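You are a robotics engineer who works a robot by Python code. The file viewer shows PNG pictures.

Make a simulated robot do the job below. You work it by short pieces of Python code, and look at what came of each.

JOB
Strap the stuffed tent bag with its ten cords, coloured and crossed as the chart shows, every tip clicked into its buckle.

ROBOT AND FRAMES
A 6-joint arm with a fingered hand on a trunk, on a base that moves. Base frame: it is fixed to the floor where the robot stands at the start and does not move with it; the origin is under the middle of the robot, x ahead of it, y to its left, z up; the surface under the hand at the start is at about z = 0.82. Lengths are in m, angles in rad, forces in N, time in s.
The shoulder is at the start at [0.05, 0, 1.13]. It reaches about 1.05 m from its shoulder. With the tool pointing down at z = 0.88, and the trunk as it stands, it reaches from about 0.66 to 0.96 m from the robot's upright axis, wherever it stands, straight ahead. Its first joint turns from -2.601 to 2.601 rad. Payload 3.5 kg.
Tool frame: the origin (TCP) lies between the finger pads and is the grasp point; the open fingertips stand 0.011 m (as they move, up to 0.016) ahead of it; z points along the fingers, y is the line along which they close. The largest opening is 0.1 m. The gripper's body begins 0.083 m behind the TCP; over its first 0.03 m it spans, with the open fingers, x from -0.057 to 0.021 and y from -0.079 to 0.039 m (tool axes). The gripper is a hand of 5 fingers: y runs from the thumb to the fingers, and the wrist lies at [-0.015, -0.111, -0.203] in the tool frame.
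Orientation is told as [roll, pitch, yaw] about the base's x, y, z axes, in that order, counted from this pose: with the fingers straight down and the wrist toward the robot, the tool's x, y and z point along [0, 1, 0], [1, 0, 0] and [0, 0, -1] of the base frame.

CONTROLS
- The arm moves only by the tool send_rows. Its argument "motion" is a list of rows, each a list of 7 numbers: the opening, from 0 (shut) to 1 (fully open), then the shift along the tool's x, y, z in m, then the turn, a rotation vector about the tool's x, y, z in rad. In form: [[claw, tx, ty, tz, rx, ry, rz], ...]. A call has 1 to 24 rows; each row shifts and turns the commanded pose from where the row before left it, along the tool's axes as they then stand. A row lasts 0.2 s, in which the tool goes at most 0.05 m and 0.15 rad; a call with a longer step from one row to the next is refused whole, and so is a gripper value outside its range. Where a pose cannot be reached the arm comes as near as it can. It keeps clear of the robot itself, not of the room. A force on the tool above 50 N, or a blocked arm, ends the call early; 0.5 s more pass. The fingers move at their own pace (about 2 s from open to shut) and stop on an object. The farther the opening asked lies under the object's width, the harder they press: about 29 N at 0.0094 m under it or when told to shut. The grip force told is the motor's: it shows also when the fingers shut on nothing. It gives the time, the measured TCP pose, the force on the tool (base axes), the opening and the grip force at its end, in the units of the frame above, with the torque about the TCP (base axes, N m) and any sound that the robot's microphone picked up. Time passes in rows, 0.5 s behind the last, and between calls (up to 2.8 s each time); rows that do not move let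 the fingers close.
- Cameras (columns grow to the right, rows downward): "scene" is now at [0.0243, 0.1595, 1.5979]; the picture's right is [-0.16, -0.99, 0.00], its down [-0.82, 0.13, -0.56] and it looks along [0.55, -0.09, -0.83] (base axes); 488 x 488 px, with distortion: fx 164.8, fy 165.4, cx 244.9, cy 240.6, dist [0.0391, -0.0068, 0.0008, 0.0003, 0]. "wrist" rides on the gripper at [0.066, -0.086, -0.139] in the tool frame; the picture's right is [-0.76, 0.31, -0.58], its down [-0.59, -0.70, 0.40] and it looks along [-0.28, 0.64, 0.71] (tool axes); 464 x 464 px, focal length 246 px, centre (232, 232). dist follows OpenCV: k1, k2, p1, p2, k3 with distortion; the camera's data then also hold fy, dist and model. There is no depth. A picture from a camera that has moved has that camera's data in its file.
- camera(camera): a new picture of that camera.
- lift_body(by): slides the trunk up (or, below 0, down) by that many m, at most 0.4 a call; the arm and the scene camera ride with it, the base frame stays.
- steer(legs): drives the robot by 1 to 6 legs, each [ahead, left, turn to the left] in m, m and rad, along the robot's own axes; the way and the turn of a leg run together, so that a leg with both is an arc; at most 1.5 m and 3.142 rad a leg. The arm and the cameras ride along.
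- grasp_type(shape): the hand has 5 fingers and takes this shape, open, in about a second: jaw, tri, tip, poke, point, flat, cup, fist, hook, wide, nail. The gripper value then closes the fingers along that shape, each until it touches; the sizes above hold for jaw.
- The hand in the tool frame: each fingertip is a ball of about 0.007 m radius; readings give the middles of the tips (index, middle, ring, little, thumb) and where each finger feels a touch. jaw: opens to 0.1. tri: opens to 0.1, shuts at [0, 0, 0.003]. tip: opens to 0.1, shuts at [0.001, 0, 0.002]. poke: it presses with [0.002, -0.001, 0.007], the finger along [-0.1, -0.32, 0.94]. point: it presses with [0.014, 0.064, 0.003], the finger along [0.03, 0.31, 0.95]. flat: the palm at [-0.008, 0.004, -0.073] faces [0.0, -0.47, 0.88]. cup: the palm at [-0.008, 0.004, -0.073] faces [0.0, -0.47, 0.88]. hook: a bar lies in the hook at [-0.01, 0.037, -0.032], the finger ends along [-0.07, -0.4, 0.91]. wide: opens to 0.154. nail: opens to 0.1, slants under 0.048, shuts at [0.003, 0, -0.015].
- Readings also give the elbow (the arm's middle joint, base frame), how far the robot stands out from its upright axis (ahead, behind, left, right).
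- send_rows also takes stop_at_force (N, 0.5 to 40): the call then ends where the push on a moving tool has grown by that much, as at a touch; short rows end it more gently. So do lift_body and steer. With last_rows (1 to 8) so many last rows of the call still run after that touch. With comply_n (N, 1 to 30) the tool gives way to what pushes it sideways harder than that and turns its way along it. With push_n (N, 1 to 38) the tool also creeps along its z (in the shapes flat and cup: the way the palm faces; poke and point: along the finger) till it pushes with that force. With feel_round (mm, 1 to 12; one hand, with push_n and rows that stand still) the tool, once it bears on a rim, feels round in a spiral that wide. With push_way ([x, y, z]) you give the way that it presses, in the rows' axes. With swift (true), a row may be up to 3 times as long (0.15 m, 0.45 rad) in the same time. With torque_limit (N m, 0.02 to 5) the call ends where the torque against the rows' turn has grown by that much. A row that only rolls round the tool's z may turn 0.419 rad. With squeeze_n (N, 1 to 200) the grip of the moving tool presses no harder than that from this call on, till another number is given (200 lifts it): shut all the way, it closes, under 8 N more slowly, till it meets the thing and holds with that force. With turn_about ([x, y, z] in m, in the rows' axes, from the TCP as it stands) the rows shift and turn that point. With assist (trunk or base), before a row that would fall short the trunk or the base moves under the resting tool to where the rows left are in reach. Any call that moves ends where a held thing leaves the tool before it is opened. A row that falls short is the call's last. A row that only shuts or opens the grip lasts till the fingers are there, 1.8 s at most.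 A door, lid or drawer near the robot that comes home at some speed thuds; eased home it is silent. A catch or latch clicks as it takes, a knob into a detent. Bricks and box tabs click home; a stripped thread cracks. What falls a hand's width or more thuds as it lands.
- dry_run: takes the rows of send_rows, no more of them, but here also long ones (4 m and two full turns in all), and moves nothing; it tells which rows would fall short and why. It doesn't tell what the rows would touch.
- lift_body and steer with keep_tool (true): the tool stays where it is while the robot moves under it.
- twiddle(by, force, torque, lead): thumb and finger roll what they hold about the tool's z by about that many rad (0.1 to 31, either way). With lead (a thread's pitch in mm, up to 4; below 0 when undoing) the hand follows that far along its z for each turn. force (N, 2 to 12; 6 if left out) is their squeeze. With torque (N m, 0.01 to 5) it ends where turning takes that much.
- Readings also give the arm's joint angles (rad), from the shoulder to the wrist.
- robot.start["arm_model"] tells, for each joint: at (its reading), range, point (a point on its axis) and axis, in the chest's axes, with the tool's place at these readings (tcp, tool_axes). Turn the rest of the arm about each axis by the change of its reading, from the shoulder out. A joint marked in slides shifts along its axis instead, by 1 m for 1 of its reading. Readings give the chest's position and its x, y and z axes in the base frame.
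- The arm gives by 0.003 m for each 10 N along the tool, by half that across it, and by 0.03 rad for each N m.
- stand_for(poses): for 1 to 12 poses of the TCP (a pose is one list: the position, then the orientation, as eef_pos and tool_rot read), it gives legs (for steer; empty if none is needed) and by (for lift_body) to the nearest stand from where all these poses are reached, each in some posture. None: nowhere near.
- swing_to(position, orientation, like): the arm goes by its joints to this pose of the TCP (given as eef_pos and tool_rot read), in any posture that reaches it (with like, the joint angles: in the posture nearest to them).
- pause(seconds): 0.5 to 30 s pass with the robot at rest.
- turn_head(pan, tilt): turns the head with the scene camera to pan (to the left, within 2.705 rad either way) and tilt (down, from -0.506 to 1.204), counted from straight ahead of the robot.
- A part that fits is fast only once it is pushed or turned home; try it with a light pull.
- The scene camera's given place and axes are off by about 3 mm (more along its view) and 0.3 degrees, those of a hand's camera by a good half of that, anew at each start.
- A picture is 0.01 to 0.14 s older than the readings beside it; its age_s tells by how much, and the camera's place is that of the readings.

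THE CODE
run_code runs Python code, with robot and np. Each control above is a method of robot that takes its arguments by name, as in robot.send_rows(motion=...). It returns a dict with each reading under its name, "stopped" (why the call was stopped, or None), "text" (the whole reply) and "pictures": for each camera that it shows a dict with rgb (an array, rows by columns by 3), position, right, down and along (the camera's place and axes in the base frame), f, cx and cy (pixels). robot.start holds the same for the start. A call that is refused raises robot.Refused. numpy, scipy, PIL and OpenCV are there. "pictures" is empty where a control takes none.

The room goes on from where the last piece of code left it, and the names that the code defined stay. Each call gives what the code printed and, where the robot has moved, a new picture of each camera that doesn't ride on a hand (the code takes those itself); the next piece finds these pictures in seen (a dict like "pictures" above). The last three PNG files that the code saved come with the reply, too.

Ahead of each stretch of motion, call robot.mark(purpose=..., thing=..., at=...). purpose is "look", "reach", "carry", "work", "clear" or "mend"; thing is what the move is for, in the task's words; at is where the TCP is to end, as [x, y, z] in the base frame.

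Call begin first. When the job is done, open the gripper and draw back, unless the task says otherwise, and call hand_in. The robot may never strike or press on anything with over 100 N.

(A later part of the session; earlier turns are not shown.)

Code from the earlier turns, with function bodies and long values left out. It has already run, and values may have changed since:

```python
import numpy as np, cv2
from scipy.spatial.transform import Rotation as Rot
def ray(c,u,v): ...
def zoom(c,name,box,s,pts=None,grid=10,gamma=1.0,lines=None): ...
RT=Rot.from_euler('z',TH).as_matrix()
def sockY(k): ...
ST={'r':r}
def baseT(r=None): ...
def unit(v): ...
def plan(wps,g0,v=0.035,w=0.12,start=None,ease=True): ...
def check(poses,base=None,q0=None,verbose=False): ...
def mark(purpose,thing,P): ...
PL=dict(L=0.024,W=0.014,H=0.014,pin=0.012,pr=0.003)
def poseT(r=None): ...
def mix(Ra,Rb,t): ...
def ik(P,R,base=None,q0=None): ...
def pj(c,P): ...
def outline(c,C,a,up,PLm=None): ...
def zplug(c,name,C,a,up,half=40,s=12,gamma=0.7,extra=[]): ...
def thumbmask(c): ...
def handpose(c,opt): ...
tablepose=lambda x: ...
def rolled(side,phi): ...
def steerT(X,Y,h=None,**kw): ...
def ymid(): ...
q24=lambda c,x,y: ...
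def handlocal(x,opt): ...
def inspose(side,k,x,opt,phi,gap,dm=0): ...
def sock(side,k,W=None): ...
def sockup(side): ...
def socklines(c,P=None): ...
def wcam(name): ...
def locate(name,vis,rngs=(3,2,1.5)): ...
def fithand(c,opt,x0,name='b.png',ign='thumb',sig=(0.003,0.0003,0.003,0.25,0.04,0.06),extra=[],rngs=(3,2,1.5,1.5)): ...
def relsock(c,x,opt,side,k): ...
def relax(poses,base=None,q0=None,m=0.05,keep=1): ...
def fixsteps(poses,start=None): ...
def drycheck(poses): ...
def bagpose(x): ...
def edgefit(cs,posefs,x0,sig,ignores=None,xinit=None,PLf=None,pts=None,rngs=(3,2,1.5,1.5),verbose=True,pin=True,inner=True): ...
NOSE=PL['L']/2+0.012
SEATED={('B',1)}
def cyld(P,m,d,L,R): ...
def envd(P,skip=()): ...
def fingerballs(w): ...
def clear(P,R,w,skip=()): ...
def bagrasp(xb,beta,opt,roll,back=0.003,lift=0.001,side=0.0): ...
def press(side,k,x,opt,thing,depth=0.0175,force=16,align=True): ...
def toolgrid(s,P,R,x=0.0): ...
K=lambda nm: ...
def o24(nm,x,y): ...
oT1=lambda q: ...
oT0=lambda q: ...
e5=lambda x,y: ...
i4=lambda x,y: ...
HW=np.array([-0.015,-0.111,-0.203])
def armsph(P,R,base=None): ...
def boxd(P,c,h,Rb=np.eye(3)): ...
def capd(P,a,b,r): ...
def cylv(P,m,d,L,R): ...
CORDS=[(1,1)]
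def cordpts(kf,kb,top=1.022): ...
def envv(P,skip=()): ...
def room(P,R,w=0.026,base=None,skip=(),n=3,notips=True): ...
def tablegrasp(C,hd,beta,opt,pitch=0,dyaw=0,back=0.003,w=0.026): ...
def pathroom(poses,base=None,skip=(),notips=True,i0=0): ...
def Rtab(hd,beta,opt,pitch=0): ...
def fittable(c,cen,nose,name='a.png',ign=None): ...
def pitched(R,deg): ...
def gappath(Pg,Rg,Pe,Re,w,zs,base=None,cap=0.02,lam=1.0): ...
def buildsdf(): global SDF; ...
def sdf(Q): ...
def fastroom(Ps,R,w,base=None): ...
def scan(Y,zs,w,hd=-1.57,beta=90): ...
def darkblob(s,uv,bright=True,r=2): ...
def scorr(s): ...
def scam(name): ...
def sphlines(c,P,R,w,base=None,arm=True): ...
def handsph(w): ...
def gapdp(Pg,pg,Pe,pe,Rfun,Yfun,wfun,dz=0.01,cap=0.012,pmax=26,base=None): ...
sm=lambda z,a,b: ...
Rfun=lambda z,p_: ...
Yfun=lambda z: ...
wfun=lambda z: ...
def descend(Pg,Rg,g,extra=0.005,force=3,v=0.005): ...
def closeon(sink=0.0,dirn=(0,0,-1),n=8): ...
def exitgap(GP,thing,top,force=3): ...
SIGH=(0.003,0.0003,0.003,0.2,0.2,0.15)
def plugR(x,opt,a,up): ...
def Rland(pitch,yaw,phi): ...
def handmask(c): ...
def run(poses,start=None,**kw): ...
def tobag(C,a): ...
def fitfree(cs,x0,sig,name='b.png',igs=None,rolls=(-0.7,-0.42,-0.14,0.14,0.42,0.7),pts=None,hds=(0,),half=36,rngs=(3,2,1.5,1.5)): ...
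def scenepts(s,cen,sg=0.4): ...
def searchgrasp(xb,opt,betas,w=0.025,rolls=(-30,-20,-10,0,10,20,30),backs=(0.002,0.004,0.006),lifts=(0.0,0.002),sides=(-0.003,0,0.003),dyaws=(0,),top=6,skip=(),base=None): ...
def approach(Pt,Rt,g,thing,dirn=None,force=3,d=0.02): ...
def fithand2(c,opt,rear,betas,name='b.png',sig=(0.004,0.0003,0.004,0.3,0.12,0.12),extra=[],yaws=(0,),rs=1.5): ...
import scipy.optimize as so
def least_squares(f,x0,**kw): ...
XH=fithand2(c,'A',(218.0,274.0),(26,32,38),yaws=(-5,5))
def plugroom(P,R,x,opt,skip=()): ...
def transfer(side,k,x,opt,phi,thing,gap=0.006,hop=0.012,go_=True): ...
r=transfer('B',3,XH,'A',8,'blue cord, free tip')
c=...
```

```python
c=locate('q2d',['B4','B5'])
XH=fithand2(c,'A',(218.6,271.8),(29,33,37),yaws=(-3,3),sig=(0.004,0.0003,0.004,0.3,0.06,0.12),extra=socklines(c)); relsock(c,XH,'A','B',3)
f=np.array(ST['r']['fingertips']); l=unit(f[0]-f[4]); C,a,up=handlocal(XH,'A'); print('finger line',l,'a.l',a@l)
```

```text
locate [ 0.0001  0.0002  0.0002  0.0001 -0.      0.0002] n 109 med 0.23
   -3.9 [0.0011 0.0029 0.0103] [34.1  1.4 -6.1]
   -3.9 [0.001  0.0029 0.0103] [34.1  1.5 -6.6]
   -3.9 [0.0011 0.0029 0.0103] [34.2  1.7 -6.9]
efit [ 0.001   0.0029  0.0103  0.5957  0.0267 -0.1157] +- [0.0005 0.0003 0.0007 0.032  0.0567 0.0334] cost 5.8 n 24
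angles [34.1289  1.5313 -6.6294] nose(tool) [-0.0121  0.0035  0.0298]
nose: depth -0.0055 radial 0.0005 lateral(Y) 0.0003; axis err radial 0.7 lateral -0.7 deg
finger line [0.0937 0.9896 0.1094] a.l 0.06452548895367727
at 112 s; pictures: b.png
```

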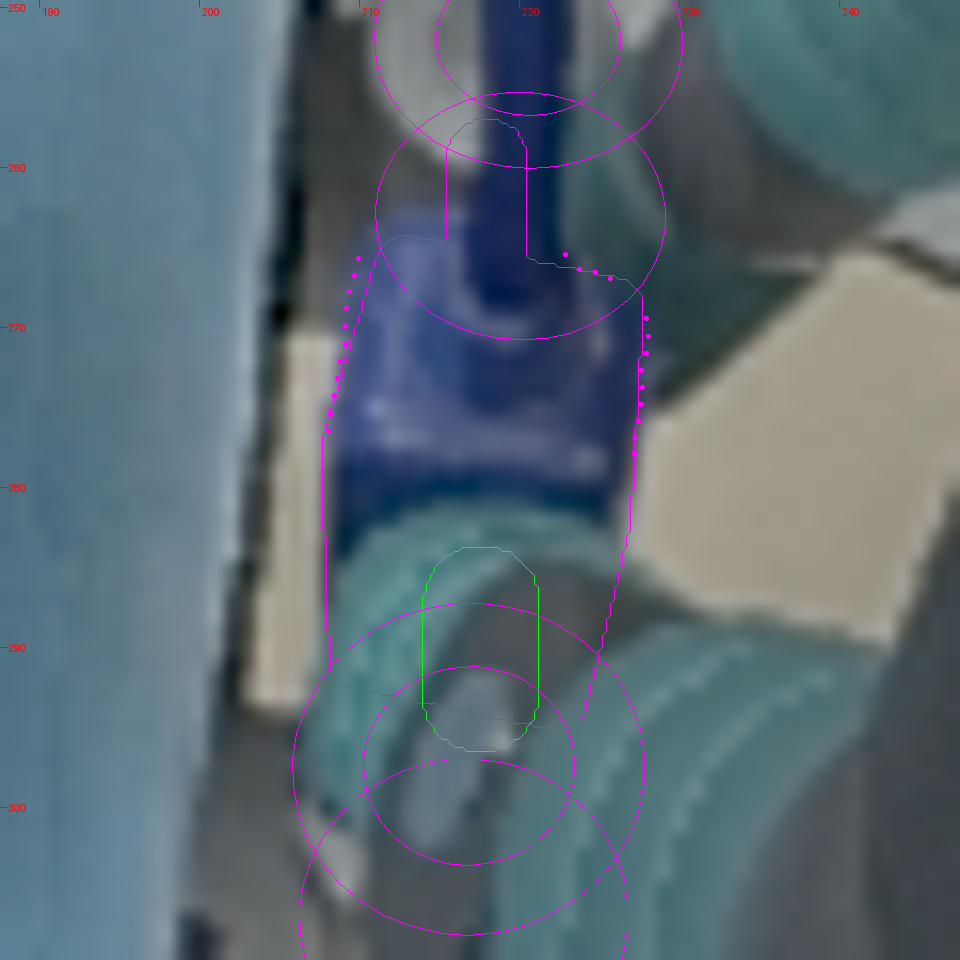

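```python
def about_rear(x,opt,beta=None,yaw=None):
    C,a,_=handlocal(x,opt); y=np.array(x,float)
    if beta is not None: y[3]=np.radians(beta)
    if yaw is not None: y[4]=np.radians(yaw)
    a2=handlocal(y,opt)[1]; y[:3]=C+(a2-a)*0.006; return y
def depthnow(side,k,x,opt):
    m,d=sock(side,k); P,R=poseT(); C,a,_=handlocal(x,opt); return (P+R@(C+a*NOSE)-m)@d
def seat(side,k,x,opt,thing):
    m,d=sock(side,k)
    r=press(side,k,x,opt,thing,depth=0.007,force=5,align=False); dep=depthnow(side,k,x,opt); print('depth',round(dep,4))
    F=np.asarray(r['ft_force'])@RT
    if r['stopped'] and dep<0.005: print('NOT IN'); return r
    P0,Rc=ST['cmd'] or poseT(); n=int(np.ceil((0.0178-(0.007 if ST['cmd'] else dep))/0.0016)); L=0.0178-(0.007 if ST['cmd'] else dep)
    r=run([(P0+d*L*(i+1)/n,Rc,0) for i in range(n)],start=(P0,Rc),stop_at_force=16); print('depth',round(depthnow(side,k,x,opt),4))
    if 'snap' in str(r.get('heard')): SEATED.add((side,k))
    return r
XH=about_rear(XH,'A',32.5,0)
r=seat('B',3,XH,'A','blue cord tip into back buckle 3')
c=wcam('q2e'); zoom(c,'b.png',(180,235,260,335),10,gamma=0.6,lines=socklines(c))
```

```text
rows 4 bad [] slide 0.219 0.224 J6 -1.3 -1.3 J5 0.74 0.74 J7 -1.34 -1.33
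  >> touch: [[0.0008, 0.0098, 0.0029], -, -, -, [0.0017, -0.0043, 0.0015]]
t 113.8 P [0.0657 0.1103 0.9954] z [ 0.04  0.12 -0.99] y [0.24 0.96 0.13] F(T) [-0.1  2.   2.1] w 0.0069 gf 16.1 q [-0.09, 1.54, 0.0, 0.22, 0.75, -1.3, -1.34]
depth 0.0057
  >> touch: [[0.0014, 0.012, 0.0026], -, -, -, [0.0026, -0.0013, 0.0005]]
t 115.7 P [0.0713 0.1124 0.9904] z [ 0.03  0.12 -0.99] y [0.24 0.96 0.13] F(T) [-4.7  3.  10.2] w 0.0078 gf 29.6 q [-0.09, 1.53, 0.0, 0.23, 0.75, -1.3, -1.35]
depth 0.013
q2e camTCP [0.0714 0.1129 0.9893] minus reading [ 0.      0.0005 -0.0011] [ 0.0006 -0.0005 -0.0003]
at 116 s; pictures: scene, b.png
```

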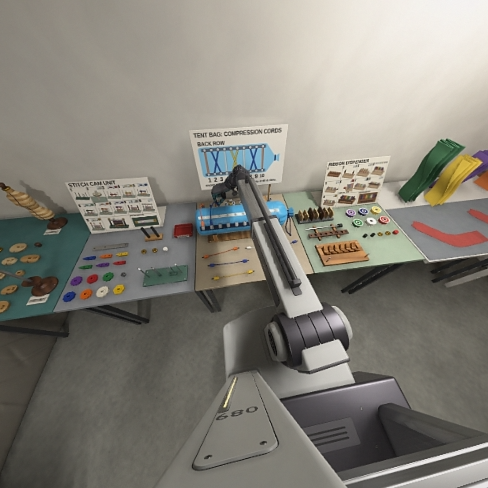

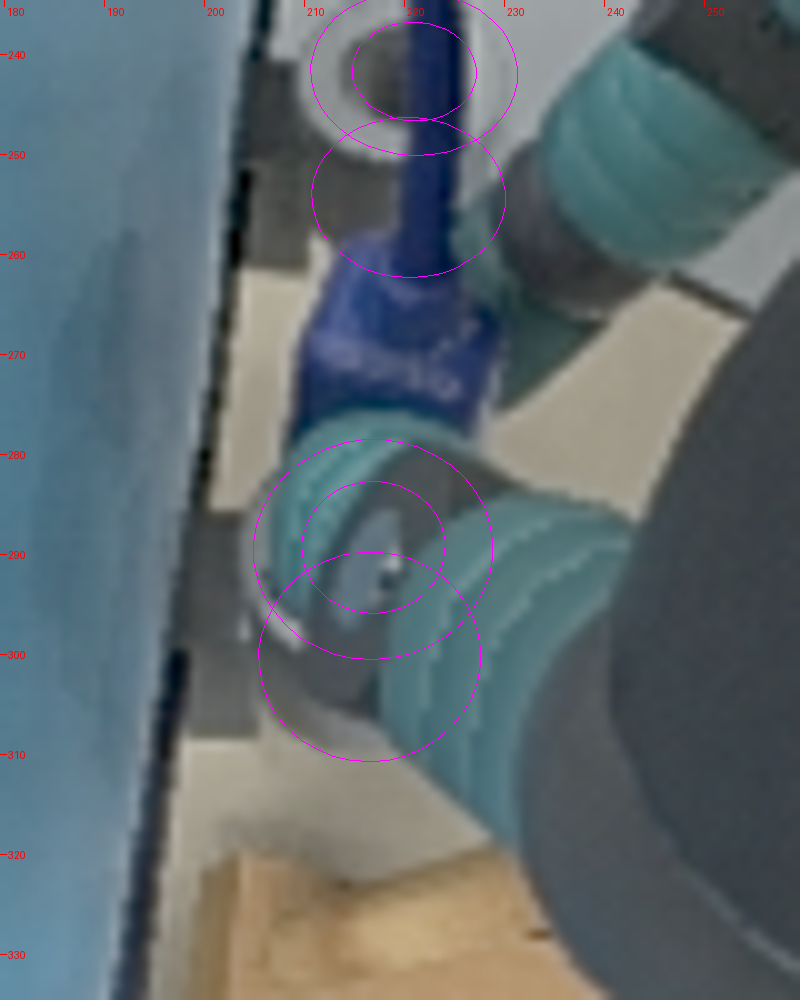

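```python
c=locate('q2e',['B4','B5'])
x=fithand2(c,'A',(220.3,266.0),(24,28,32),yaws=(-6,0,6),sig=(0.004,0.0003,0.004,0.3,0.12,0.15),extra=socklines(c)); relsock(c,x,'A','B',3); print(ST['r']['fingertips'])
m,d=sock('B',3); print('rear px if seated',pj(c,m-d*PL['L'])[0],'if 3 mm out',pj(c,m-d*(PL['L']+0.003))[0])
zplug(c,'a.png',m-d*PL['L']/2,d,rolled('B',8),half=30,s=16,gamma=0.6)
```

```text
locate [ 0.0003 -0.0006  0.001  -0.0002 -0.0005 -0.0003] n 100 med 0.24
   -7.3 [0.0034 0.0054 0.0075] [29.6 -2.9 -3. ]
   -6.8 [0.0032 0.0054 0.0077] [29.9 -2.7 -2.7]
   -6.8 [0.0033 0.0054 0.0077] [29.8 -2.7 -2.7]
efit [ 0.0033  0.0054  0.0077  0.5174 -0.0458 -0.0463] +- [0.0006 0.0003 0.001  0.0389 0.0927 0.0287] cost 1.4 n 20
angles [29.6474 -2.6257 -2.6553] nose(tool) [-0.0084  0.0043  0.0281]
nose: depth 0.0099 radial -0.0004 lateral(Y) 0.0033; axis err radial -4.6 lateral -3.2 deg
[[0.0011, 0.0121, 0.0032], [-0.0081, -0.0148, -0.0491], [-0.023, -0.0202, -0.0538], [-0.0323, -0.0168, -0.0617], [0.0034, -0.0066, 0.0012]]
rear px if seated [[216.1403 273.636 ]] if 3 mm out [[216.1965 271.4445]]
at 116 s; pictures: b.png, a.png
```

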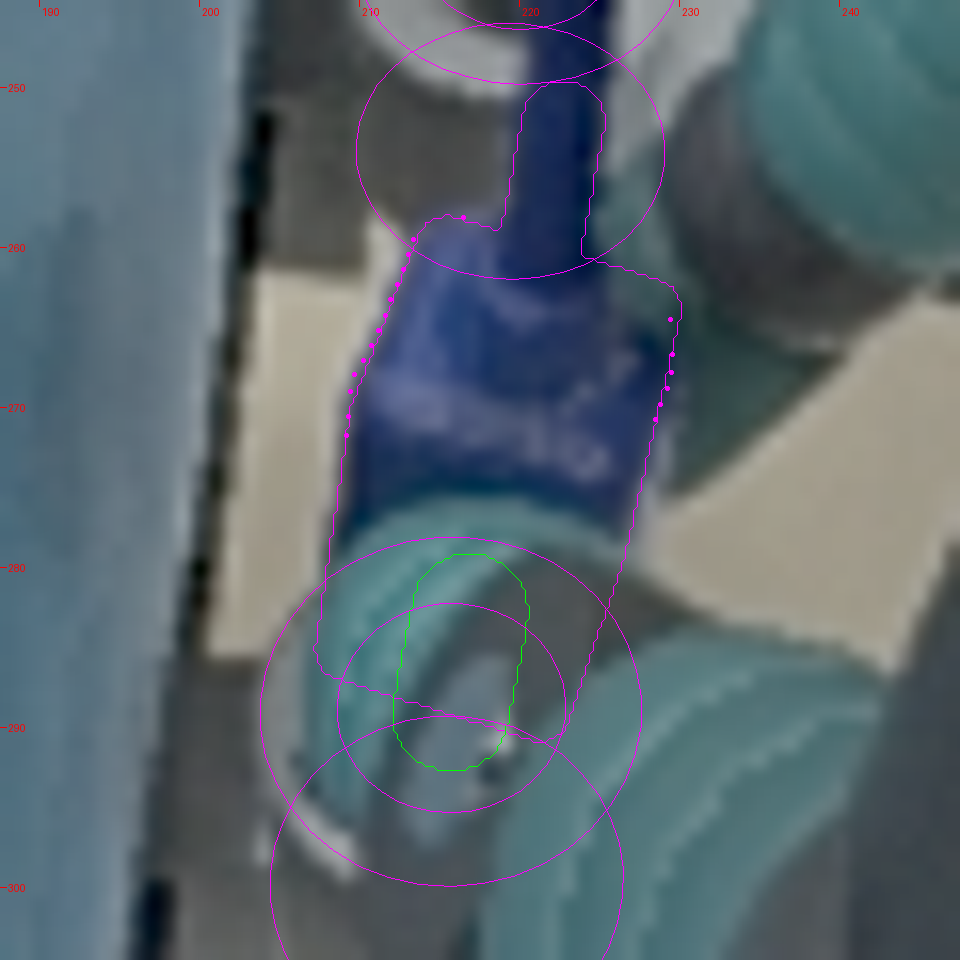

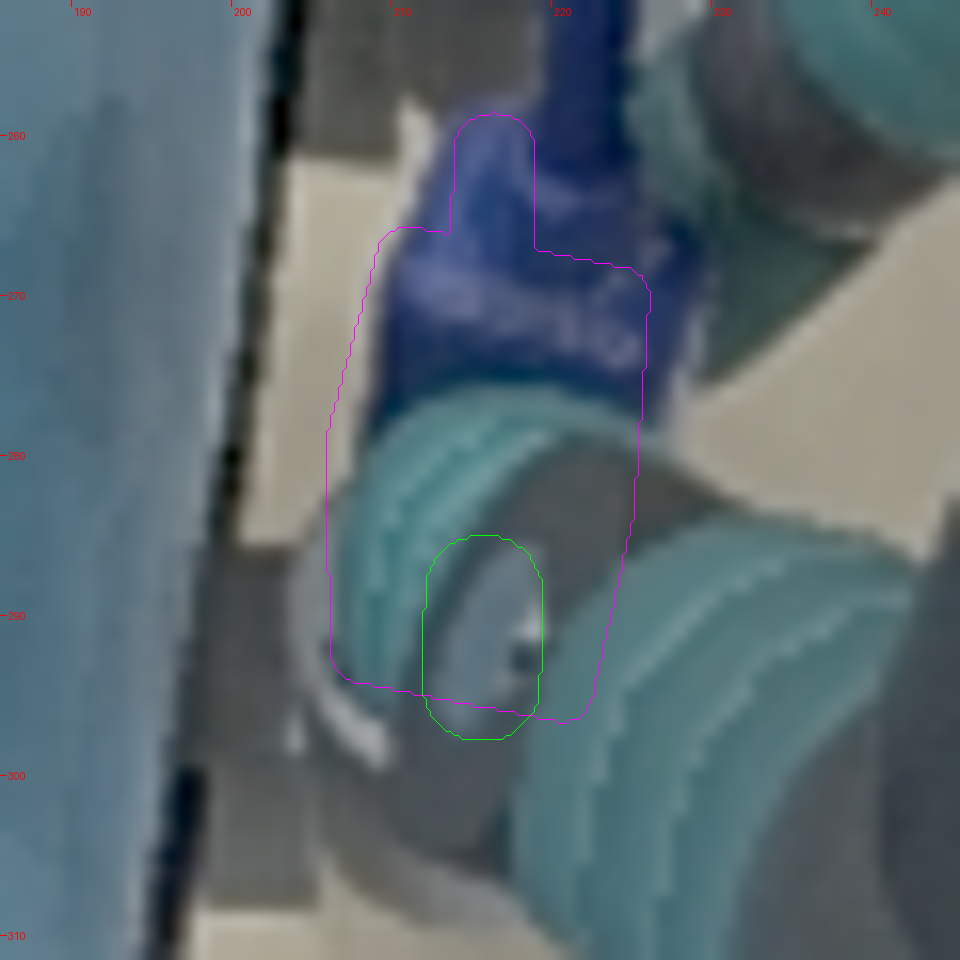

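```python
P0,Rc=ST['cmd']; n_=sockup('B'); dl=np.array([0,-0.0045,0])-n_*0.0022
poses=[(P0+dl*t-d*0.001*np.sin(np.pi*t),Rc,0) for t in(1/3,2/3,1)]+[(P0+dl+d*0.001*i,Rc,0) for i in(1,2,3)]
r=run(poses,start=(P0,Rc),stop_at_force=10)
c=wcam('q2f'); c=locate('q2f',['B4','B5']); zplug(c,'a.png',m-d*PL['L']/2,d,rolled('B',8),half=30,s=16,gamma=0.6)
```

```text
>> touch: [[0.0025, 0.0134, 0.0029], -, -, -, [0.0016, -0.0005, 0.0006]]
  >> heard: snap
t 117.4 P [0.0711 0.1099 0.9879] z [ 0.04  0.13 -0.99] y [0.24 0.96 0.13] F(T) [-3.   4.6  8.8] w 0.0072 gf 29.4 q [-0.08, 1.52, 0.0, 0.23, 0.76, -1.3, -1.36]
q2f camTCP [0.0722 0.1097 0.9886] minus reading [ 0.001  -0.0002  0.0007] [-0.0006  0.0023  0.0029]
locate [-0.0005 -0.0002 -0.0011 -0.0003  0.0008 -0.0002] n 102 med 0.24
at 117 s; pictures: scene, a.png
```

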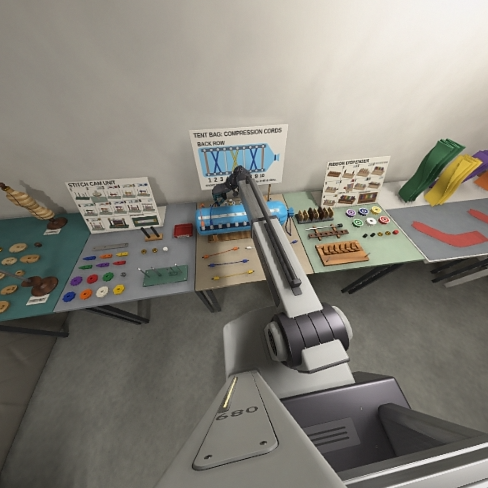

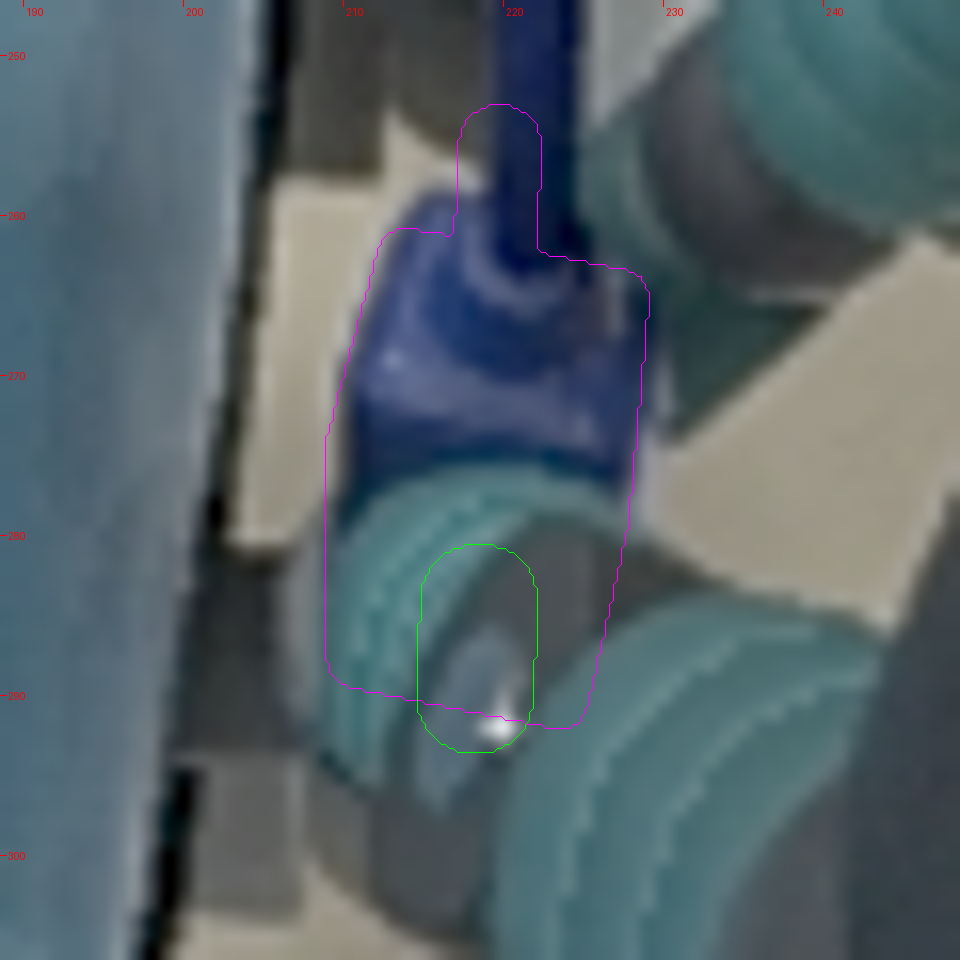

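```python
SEATED.add(('B',3)); CORDS.append((2,3))
c=K('p10d'); FT={}
for n,(cen,nose) in dict(bR=((358,474),(350,506)),yR=((240,454),(230,490)),oR=((483,473),(482,503)),wR=((399,829),(389,874)),aL=((359,691),(360,654))).items():
    FT[n]=fittable(c,q24(c,*cen)[1:],q24(c,*nose)[1:],None,ign=np.zeros((464,464),bool)); print(n,FT[n])
Bs=(-0.70,-0.255,0.011,1.21); qn=[0,1.5,0,0.2,0.3,-1.2,-1.0]
for n in('bR','wR','yR'):
    P,R=tablegrasp(FT[n][:2],FT[n][2],43,'A'); print(n,P,[(ik(P+[0,0,h],R,Bs,[0,1.2,0,0,-1,-0.6,0.2])[0].round(2)) for h in(0,0.04)],room(P,R,base=Bs))
for k in(2,4,5):
  for beta,phi in((45,10),(52,15),(52,22)):
    Pb,Rb=inspose('B',k,[-0.001,0.002,0.007,np.radians(beta),0,0],'A',phi,-0.016); q,ok=ik(Pb,Rb,Bs,qn); print(k,beta,phi,q.round(2),ok,room(Pb-d*0.004,Rb,0.008,Bs,n=2))
```

```text
efit [-0.2484 -0.0012 -1.5712] +- [0.0001 0.0005 0.0201] cost 1.8 n 29
bR [-0.2484 -0.0012 -1.5712]
efit [-0.3183 -0.0207 -1.5033] +- [0.0001 0.0006 0.0152] cost 8.6 n 36
yR [-0.3183 -0.0207 -1.5033]
efit [-0.1585  0.0436 -1.3994] +- [0.0002 0.0005 0.032 ] cost 3.0 n 27
oR [-0.1585  0.0436 -1.3994]
efit [-0.1646 -0.2149 -1.5744] +- [0.0002 0.0003 0.0164] cost 4.6 n 35
wR [-0.1646 -0.2149 -1.5744]
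efit [-0.2088 -0.1413  1.83  ] +- [0.0002 0.0003 0.0145] cost 8.1 n 46
aL [-0.2088 -0.1413  1.83  ]
bR [-0.2484  0.0038  0.8315] [array([-0.93,  1.13,  0.  ,  0.06, -0.99, -1.45,  0.95]), array([-0.93,  1.2 ,  0.  ,  0.05, -0.99, -1.48,  0.89])] [(0.019, 'thumb3', 'table'), (0.022, 'index3', 'table'), (0.029, 'thumb4', 'table')]
wR [-0.1646 -0.21    0.8315] [array([-0.44,  1.07,  0.  , -0.  , -1.16, -1.04,  0.8 ]), array([-0.44,  1.14,  0.  , -0.02, -1.12, -1.07,  0.72])] [(0.019, 'thumb3', 'table'), (0.022, 'index3', 'table'), (0.029, 'thumb4', 'table')]
yR [-0.3186 -0.0157  0.8315] [array([-1.04,  1.08,  0.  ,  0.  , -0.98, -1.45,  1.02]), array([-1.04,  1.15,  0.  , -0.01, -0.97, -1.49,  0.96])] [(0.019, 'thumb3', 'table'), (0.022, 'index3', 'table'), (0.029, 'thumb4', 'table')]
2 45 10 [-0.34  1.52  0.    0.33  0.75 -1.34 -1.13] True [(0.005, 'thumb3', 'plugB3'), (0.005, 'thumb', 'bag')]
2 52 15 [-0.32  1.5   0.    0.33  0.85 -1.37 -1.06] False [(0.002, 'thumb3', 'plugB3'), (0.004, 'thumb', 'bag')]
2 52 22 [-0.3   1.49  0.    0.31  0.91 -1.29 -1.04] True [(-0.002, 'thumb3', 'plugB3'), (0.002, 'thumb3', 'cord2')]
4 45 10 [-0.23  1.52  0.    0.3   0.76 -1.42 -1.22] True [(0.005, 'thumb', 'bag'), (0.007, 'thumb', 'B4')]
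4 52 15 [-0.21  1.5   0.    0.31  0.85 -1.46 -1.14] True [(0.004, 'thumb', 'bag'), (0.007, 'thumb', 'B4')]
4 52 22 [-0.19  1.48  0.    0.29  0.92 -1.37 -1.11] True [(0.003, 'thumb', 'bag'), (0.007, 'thumb', 'B4')]
5 45 10 [-0.17  1.52  0.    0.29  0.77 -1.46 -1.26] True [(0.005, 'thumb', 'bag'), (0.007, 'thumb', 'B5')]
5 52 15 [-0.15  1.5   0.    0.3   0.85 -1.5  -1.18] True [(0.004, 'thumb', 'bag'), (0.007, 'thumb', 'B5')]
5 52 22 [-0.13  1.48  0.    0.28  0.92 -1.42 -1.15] True [(0.003, 'thumb', 'bag'), (0.007, 'thumb', 'B5')]
at 117 s; pictures: none, as the robot has not moved
```

```python
def release(thing,rise=0.05,g=0.28,dirn=None):
    P0,Rc=poseT(); st=ST['cmd'] or (P0,Rc); dirn=unit(-Rc[:,2]+[0,0,0.6]) if dirn is None else unit(dirn)
    P1=P0+dirn*rise; mark('clear',thing,P1)
    poses=[(st[0],st[1],g)]+plan([(P1,Rc,g)],g,v=0.025,start=(P0,Rc)); check(poses)
    # the first row only opens; the rest are counted from the commanded pose
    return run(poses,start=st)
def topick(x,beta,opt,thing,via,h=0.04,pitch=0,g=0.33):
    Pg,Rg=tablegrasp(x[:2],x[2],beta,opt,pitch); P0,Rc=poseT()
    wps=[(p_,mix(Rc,Rg,t),g) for p_,t in via]+[(Pg+[0,0,h],Rg,g)]
    poses=fixsteps(relax(plan(wps,ST['g'],v=0.038,w=0.135))); pathroom(poses)
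    if drycheck(poses):
        mark('reach',thing,Pg); return run(poses)
release('blue cord',0.065)
mark('reach','blue cord',poseT()[0]+[0,-0.115,0])
steerT(-0.70,-0.215)
x=FT['bR']
r=topick(x,43,'A','blue cord',[([-0.08,0.015,1.06],0.55),([-0.215,0.02,0.97],0.95)])
if r:
    c=wcam('p3a'); zoom(c,'a.png',(0,0,464,464),2.4,grid=20,gamma=0.8); xt=edgefit(c,tablepose,x,[0.003,0.003,0.05],thumbmask(c)); zplug(c,'b.png',*tablepose(xt))
```

```text
rows 5 bad [] slide 0.227 0.23 J6 -1.37 -1.29 J5 0.74 0.75 J7 -1.36 -1.3
t 121.0 P [0.0688 0.107  1.0524] z [ 0.04  0.13 -0.99] y [0.23 0.96 0.13] F(T) [ 0.2 -0.2 -0.8] w 0.0285 gf 0.0 q [-0.08, 1.61, 0.0, 0.23, 0.74, -1.37, -1.3]
t 122.6 P [ 0.0714 -0.0133  1.0527] z [ 0.04  0.12 -0.99] y [0.24 0.96 0.13] F(T) [-0.6 -0.2  0.1] w 0.0285 gf 0.0 q [-0.08, 1.62, 0.0, 0.23, 0.74, -1.37, -1.3]
base (np.float64(-0.6999202449231235), np.float64(-0.2158750118627788), 0.01200000000000001, 1.2073)
room [((0.048, 'thumb', 'bag'), 2), ((0.049, 'index', 'bag'), 3), ((0.049, 'thumb', 'bag'), 1)]
rows 15 bad [8, 9] slide -0.007 0.203 J6 -1.46 -1.02 J5 -1.0 0.68 J7 -1.24 0.88
would fall short: row 9, 10, 13 (row 9: joint 3 at its end (1 is at the shoulder); short by 0.011 m and 0.035 rad; another posture of the arm reaches the last pose; with assist the robot looks for a place from which the rows are in reach)
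at 123 s; pictures: scene
```

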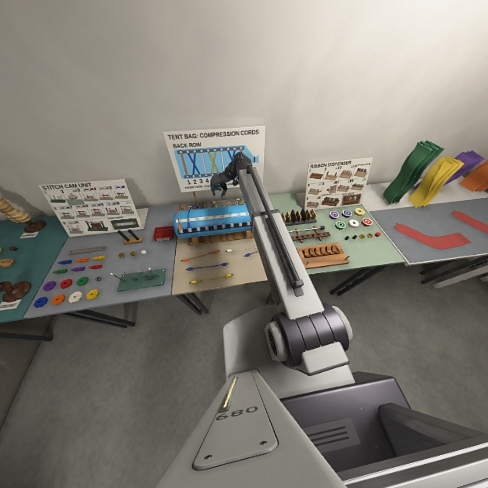

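```python
_relax=relax
def relax(poses,base=None,q0=None,m=0.05,keep=1):
    poses=_relax(poses,base,q0,m,keep); bx,by,bh,bz=base or baseT(); sh=np.array([bx+0.05*np.cos(bh),by+0.05*np.sin(bh),bz]); n=len(poses); i=np.arange(n)
    for it in range(3):
        q=q0;need=[];dirs=[]
        for P,R,g in poses:
            q,ok=ik(P,R,base,q); need.append(max(0,0.016-q[3])-max(0,q[3]-0.322)); v=P+R@HW-sh; v[2]=0; dirs.append(unit(v))
        need=np.array(need); need[:keep]=0; need[-1]=0
        if abs(need).max()<0.002: break
        env=np.max([max(need[k],0)*np.exp(-(i-k)**2/(2*2.2**2)) for k in i],0)+np.min([min(need[k],0)*np.exp(-(i-k)**2/(2*2.2**2)) for k in i],0)
        env*=np.clip((i-keep+1)/2,0,1)*np.clip((n-1-i)/2,0,1)
        poses=[(P+d_*e,R,g) for (P,R,g),d_,e in zip(poses,dirs,env)]
    return _relax(poses,base,q0,m,keep)
r=topick(x,43,'A','blue cord',[([-0.08,0.03,1.055],0.6),([-0.205,0.04,0.96],1.0)])
if r:
    c=wcam('p3a'); zoom(c,'a.png',(0,0,464,464),2.4,grid=20,gamma=0.8); xt=edgefit(c,tablepose,x,[0.003,0.003,0.05],thumbmask(c)); zplug(c,'b.png',*tablepose(xt))
```

```text
room [((0.044, 'index', 'bag'), 4), ((0.044, 'thumb', 'bag'), 2), ((0.045, 'index', 'bag'), 3)]
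rows 16 bad [] slide 0.017 0.205 J6 -1.52 -1.01 J5 -1.0 0.68 J7 -1.24 0.88
every row is in reach
t 126.2 P [-0.2468  0.0049  0.8727] z [ 0.   -0.73 -0.68] y [1. 0. 0.] F(T) [-0.1  0.8  1.5] w 0.0329 gf 0.1 q [-0.87, 1.19, 0.0, 0.02, -1.01, -1.43, 0.88]
p3a camTCP [-0.2464  0.0055  0.8714] minus reading [ 0.0004  0.0006 -0.0013] [ 0.0011 -0.0022  0.0002]
efit [-0.2491 -0.0019 -1.5662] +- [0.0001 0.0001 0.0092] cost 2.2 n 69
at 126 s; pictures: scene, a.png, b.png
```

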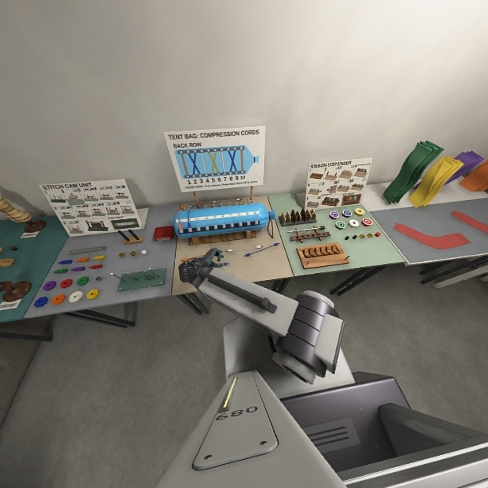

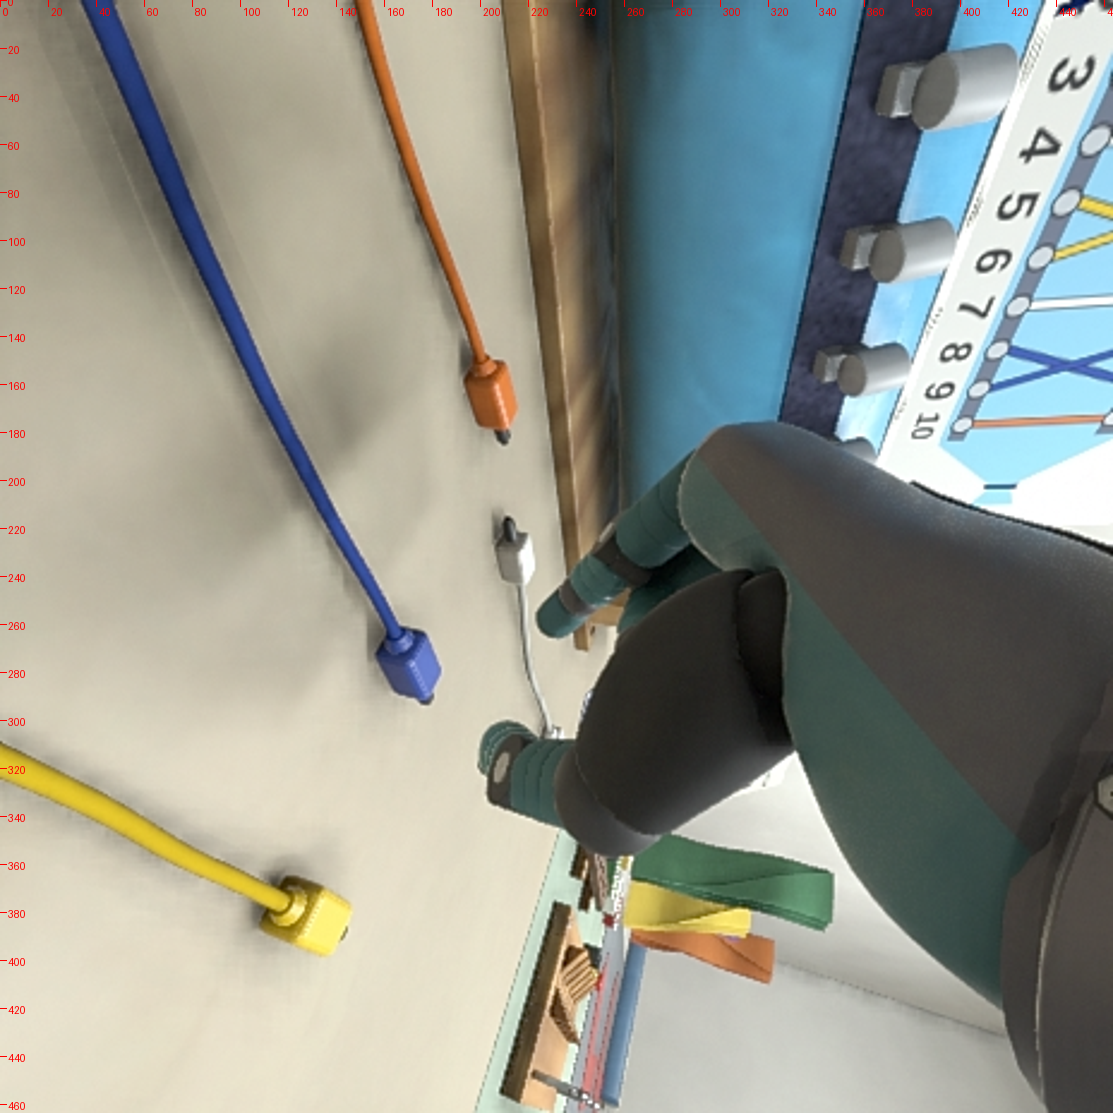

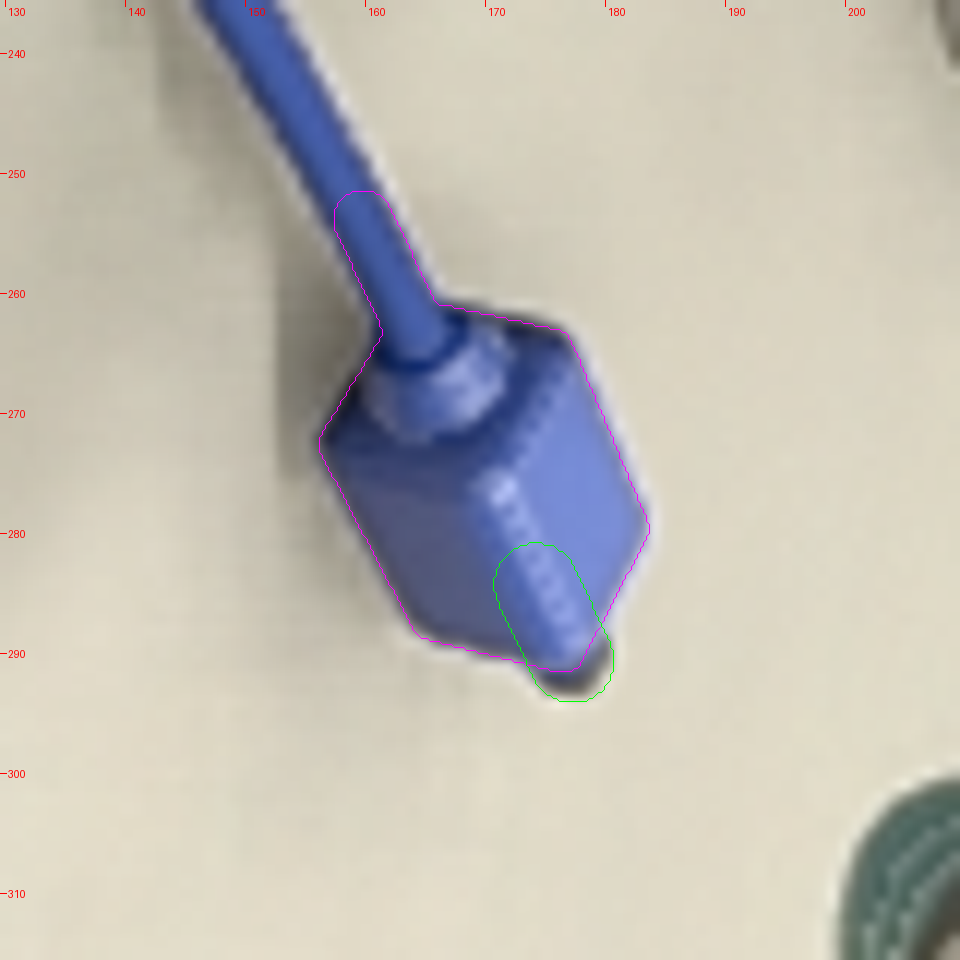

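```python
def pickdown(xt,beta,opt,thing,pitch=0,back=0.0025,g=0.27,sink=0.0004,dyaw=0,dx=0.0):
    Pg,Rg=tablegrasp(xt[:2]+[dx,0],xt[2],beta,opt,pitch,dyaw,back=back,w=g/10); mark('reach',thing,Pg)
    r=descend(Pg,Rg,g,extra=0.004); P,R=poseT(); Cl=R.T@(tablepose(xt)[0]-P); print('plug in tool',Cl)
    assert abs(P[2]-Pg[2])<0.004 and abs(Cl[1])<0.005
    closeon(sink); return Cl
Cl=pickdown(xt,43,'A','blue cord')
c=wcam('p3b'); XH=fithand(c,'A',[Cl[0],0.002,Cl[2],np.radians(43),0,0],sig=SIGH,ign=handmask(c))
```

```text
rows 15 bad [] slide 0.019 0.033 J6 -1.43 -1.39 J5 -1.02 -1.01 J7 0.89 0.95
  >> touch: [-, -, -, -, [0.0029, -0.0223, 0.0119]]
  >> stopped in row 15: the force on the tool changed by as much as was asked; the commanded pose now lies on the row's line, as far along as the tool got
t 129.7 P [-0.251   0.0009  0.83  ] z [ 0.   -0.73 -0.68] y [ 1.  0. -0.] F(T) [-1.5  0.4  4.3] w 0.0246 gf 0.0 q [-0.87, 1.11, 0.0, 0.03, -1.02, -1.39, 0.94]
plug in tool [0.0007 0.0018 0.0045]
  >> mean force: [-0.3, 0.17, 0.32]
  >> touch: [[0.001, 0.0087, 0.0028], -, -, -, [-0.0011, -0.0051, 0.0022]]
t 132.5 P [-0.2507  0.0006  0.8296] z [ 0.   -0.73 -0.68] y [ 1.  0. -0.] F(T) [-0.8  0.8  0. ] w 0.0115 gf 13.2 q [-0.87, 1.11, 0.0, 0.03, -1.02, -1.38, 0.95]
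[[0.0014, 0.0131, 0.0029], [-0.0087, -0.016, -0.0482], [-0.023, -0.0196, -0.0555], [-0.0324, -0.0162, -0.0624], [-0.002, -0.0098, 0.0022]]
p3b camTCP [-0.25    0.0018  0.8301] minus reading [0.0007 0.0012 0.0005] [ 0.0026 -0.0023 -0.0001]
efit [ 0.0008  0.0018  0.0029  0.7513 -0.0168 -0.005 ] +- [0.0003 0.0003 0.0005 0.0123 0.0308 0.028 ] cost 5.9 n 46
angles [43.0458 -0.9621 -0.286 ] nose(tool) [-0.0153  0.0014  0.0201]
at 133 s; pictures: scene, b.png
```

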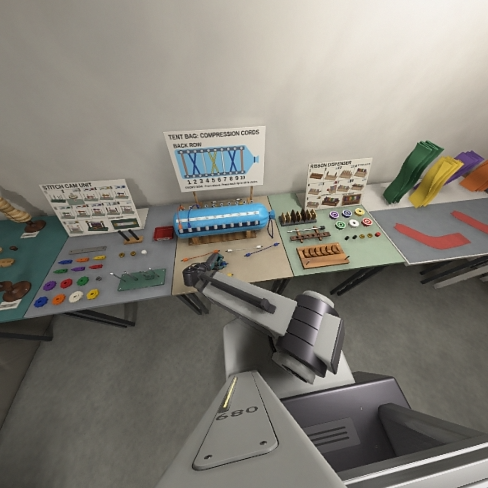

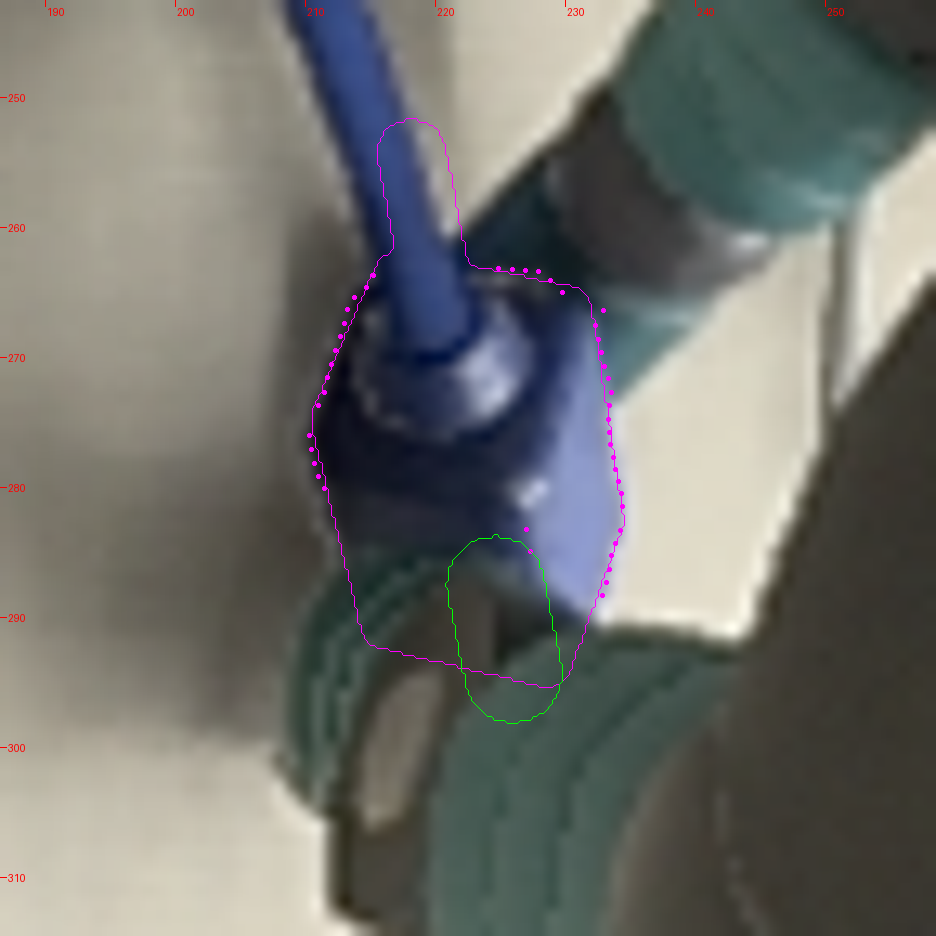

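```python
def carryup(k,x,phi,thing,dY=0.14,pit=0.40,via=None):
    Pi,Ri=inspose('B',k,x,'A',phi,0.008); Rcar=Rot.from_euler('y',-pit).as_matrix()@inspose('B',k,x,'A',max(phi,15),0)[1]
    P0,Rc=poseT(); Pcar=np.array([0.062,sockY(k)-dY,1.178])
    via=via or [(P0+[0.004,0.012,0.05],0.0),([P0[0]*0.7+0.0,P0[1]*0.6+Pcar[1]*0.4+0.03,1.03],0.35),([-0.06,Pcar[1]+0.01,1.175],0.8)]
    wps=[(p_,mix(Rc,Rcar,t),0) for p_,t in via]+[(Pcar,Rcar,0)]
    poses=fixsteps(relax(plan(wps,0,v=0.032,w=0.12))); pathroom(poses,i0=2)
    if drycheck(poses):
        mark('carry',thing,Pcar); return run(poses)
def laydown(k,x,phi,thing,gap=0.007):
    m,d=sock('B',k); Pi,Ri=inspose('B',k,x,'A',phi,gap); P0,Rc=poseT(); Y0=P0[1]
    wps=[([0.074,Y0+0.004,1.135],mix(Rc,Ri,0.15),0),([0.068,Y0+0.06,1.075],mix(Rc,Ri,0.55),0),(Pi-d*0.026+[0.006,-0.006,0.004],Ri,0),(Pi,Ri,0)]
    poses=fixsteps(relax(plan(wps,0,v=0.017))); pathroom(poses,notips=False); print([plugroom(P,R,x,'A') for P,R,g in poses[-6:]])
    if drycheck(poses):
        mark('carry',thing,Pi); return run(poses)
r=carryup(2,XH,10,'blue cord')
if r and not r['stopped']:
    c=wcam('p3c'); s=scam('s3c'); XH=fithand(c,'A',XH,sig=SIGH,ign=handmask(c)); print(r['fingertips'])
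    zoom(c,'a.png',(0,0,464,464),2.4,grid=20,gamma=0.8); zoom(s,'c.png',(150,120,290,250),7,gamma=0.8)
```

```text
room [((0.051, 'index', 'F4'), 6), ((0.052, 'index', 'F4'), 5), ((0.062, 'index2', 'F4'), 4)]
rows 18 bad [] slide 0.016 0.198 J6 -1.45 -0.98 J5 -1.01 0.79 J7 -1.38 0.92
every row is in reach
  >> touch: [[0.0003, 0.0093, 0.0028], -, -, -, [0.0011, -0.005, 0.002]]
t 136.6 P [0.0647 0.0195 1.1767] z [ 0.27  0.19 -0.95] y [0.13 0.96 0.23] F(T) [-0.3  0.1  0.4] w 0.0057 gf 14.6 q [-0.11, 1.78, 0.0, 0.2, 0.79, -1.32, -1.38]
p3c camTCP [0.0645 0.0199 1.1771] minus reading [-0.0002  0.0004  0.0004] [ 0.0039  0.0013 -0.0009]
efit [ 0.0008  0.0021  0.0046  0.8168  0.0004 -0.0271] +- [0.0003 0.0003 0.0005 0.0168 0.0285 0.0341] cost 6.0 n 38
angles [46.8     0.0227 -1.5511] nose(tool) [-0.0163  0.0021  0.0207]
[[0.0007, 0.0121, 0.0032], [-0.0081, -0.0166, -0.0489], [-0.023, -0.0196, -0.0555], [-0.0324, -0.0162, -0.0624], [0.0013, -0.0101, 0.0016]]
at 137 s; pictures: scene, b.png, a.png, c.png
```

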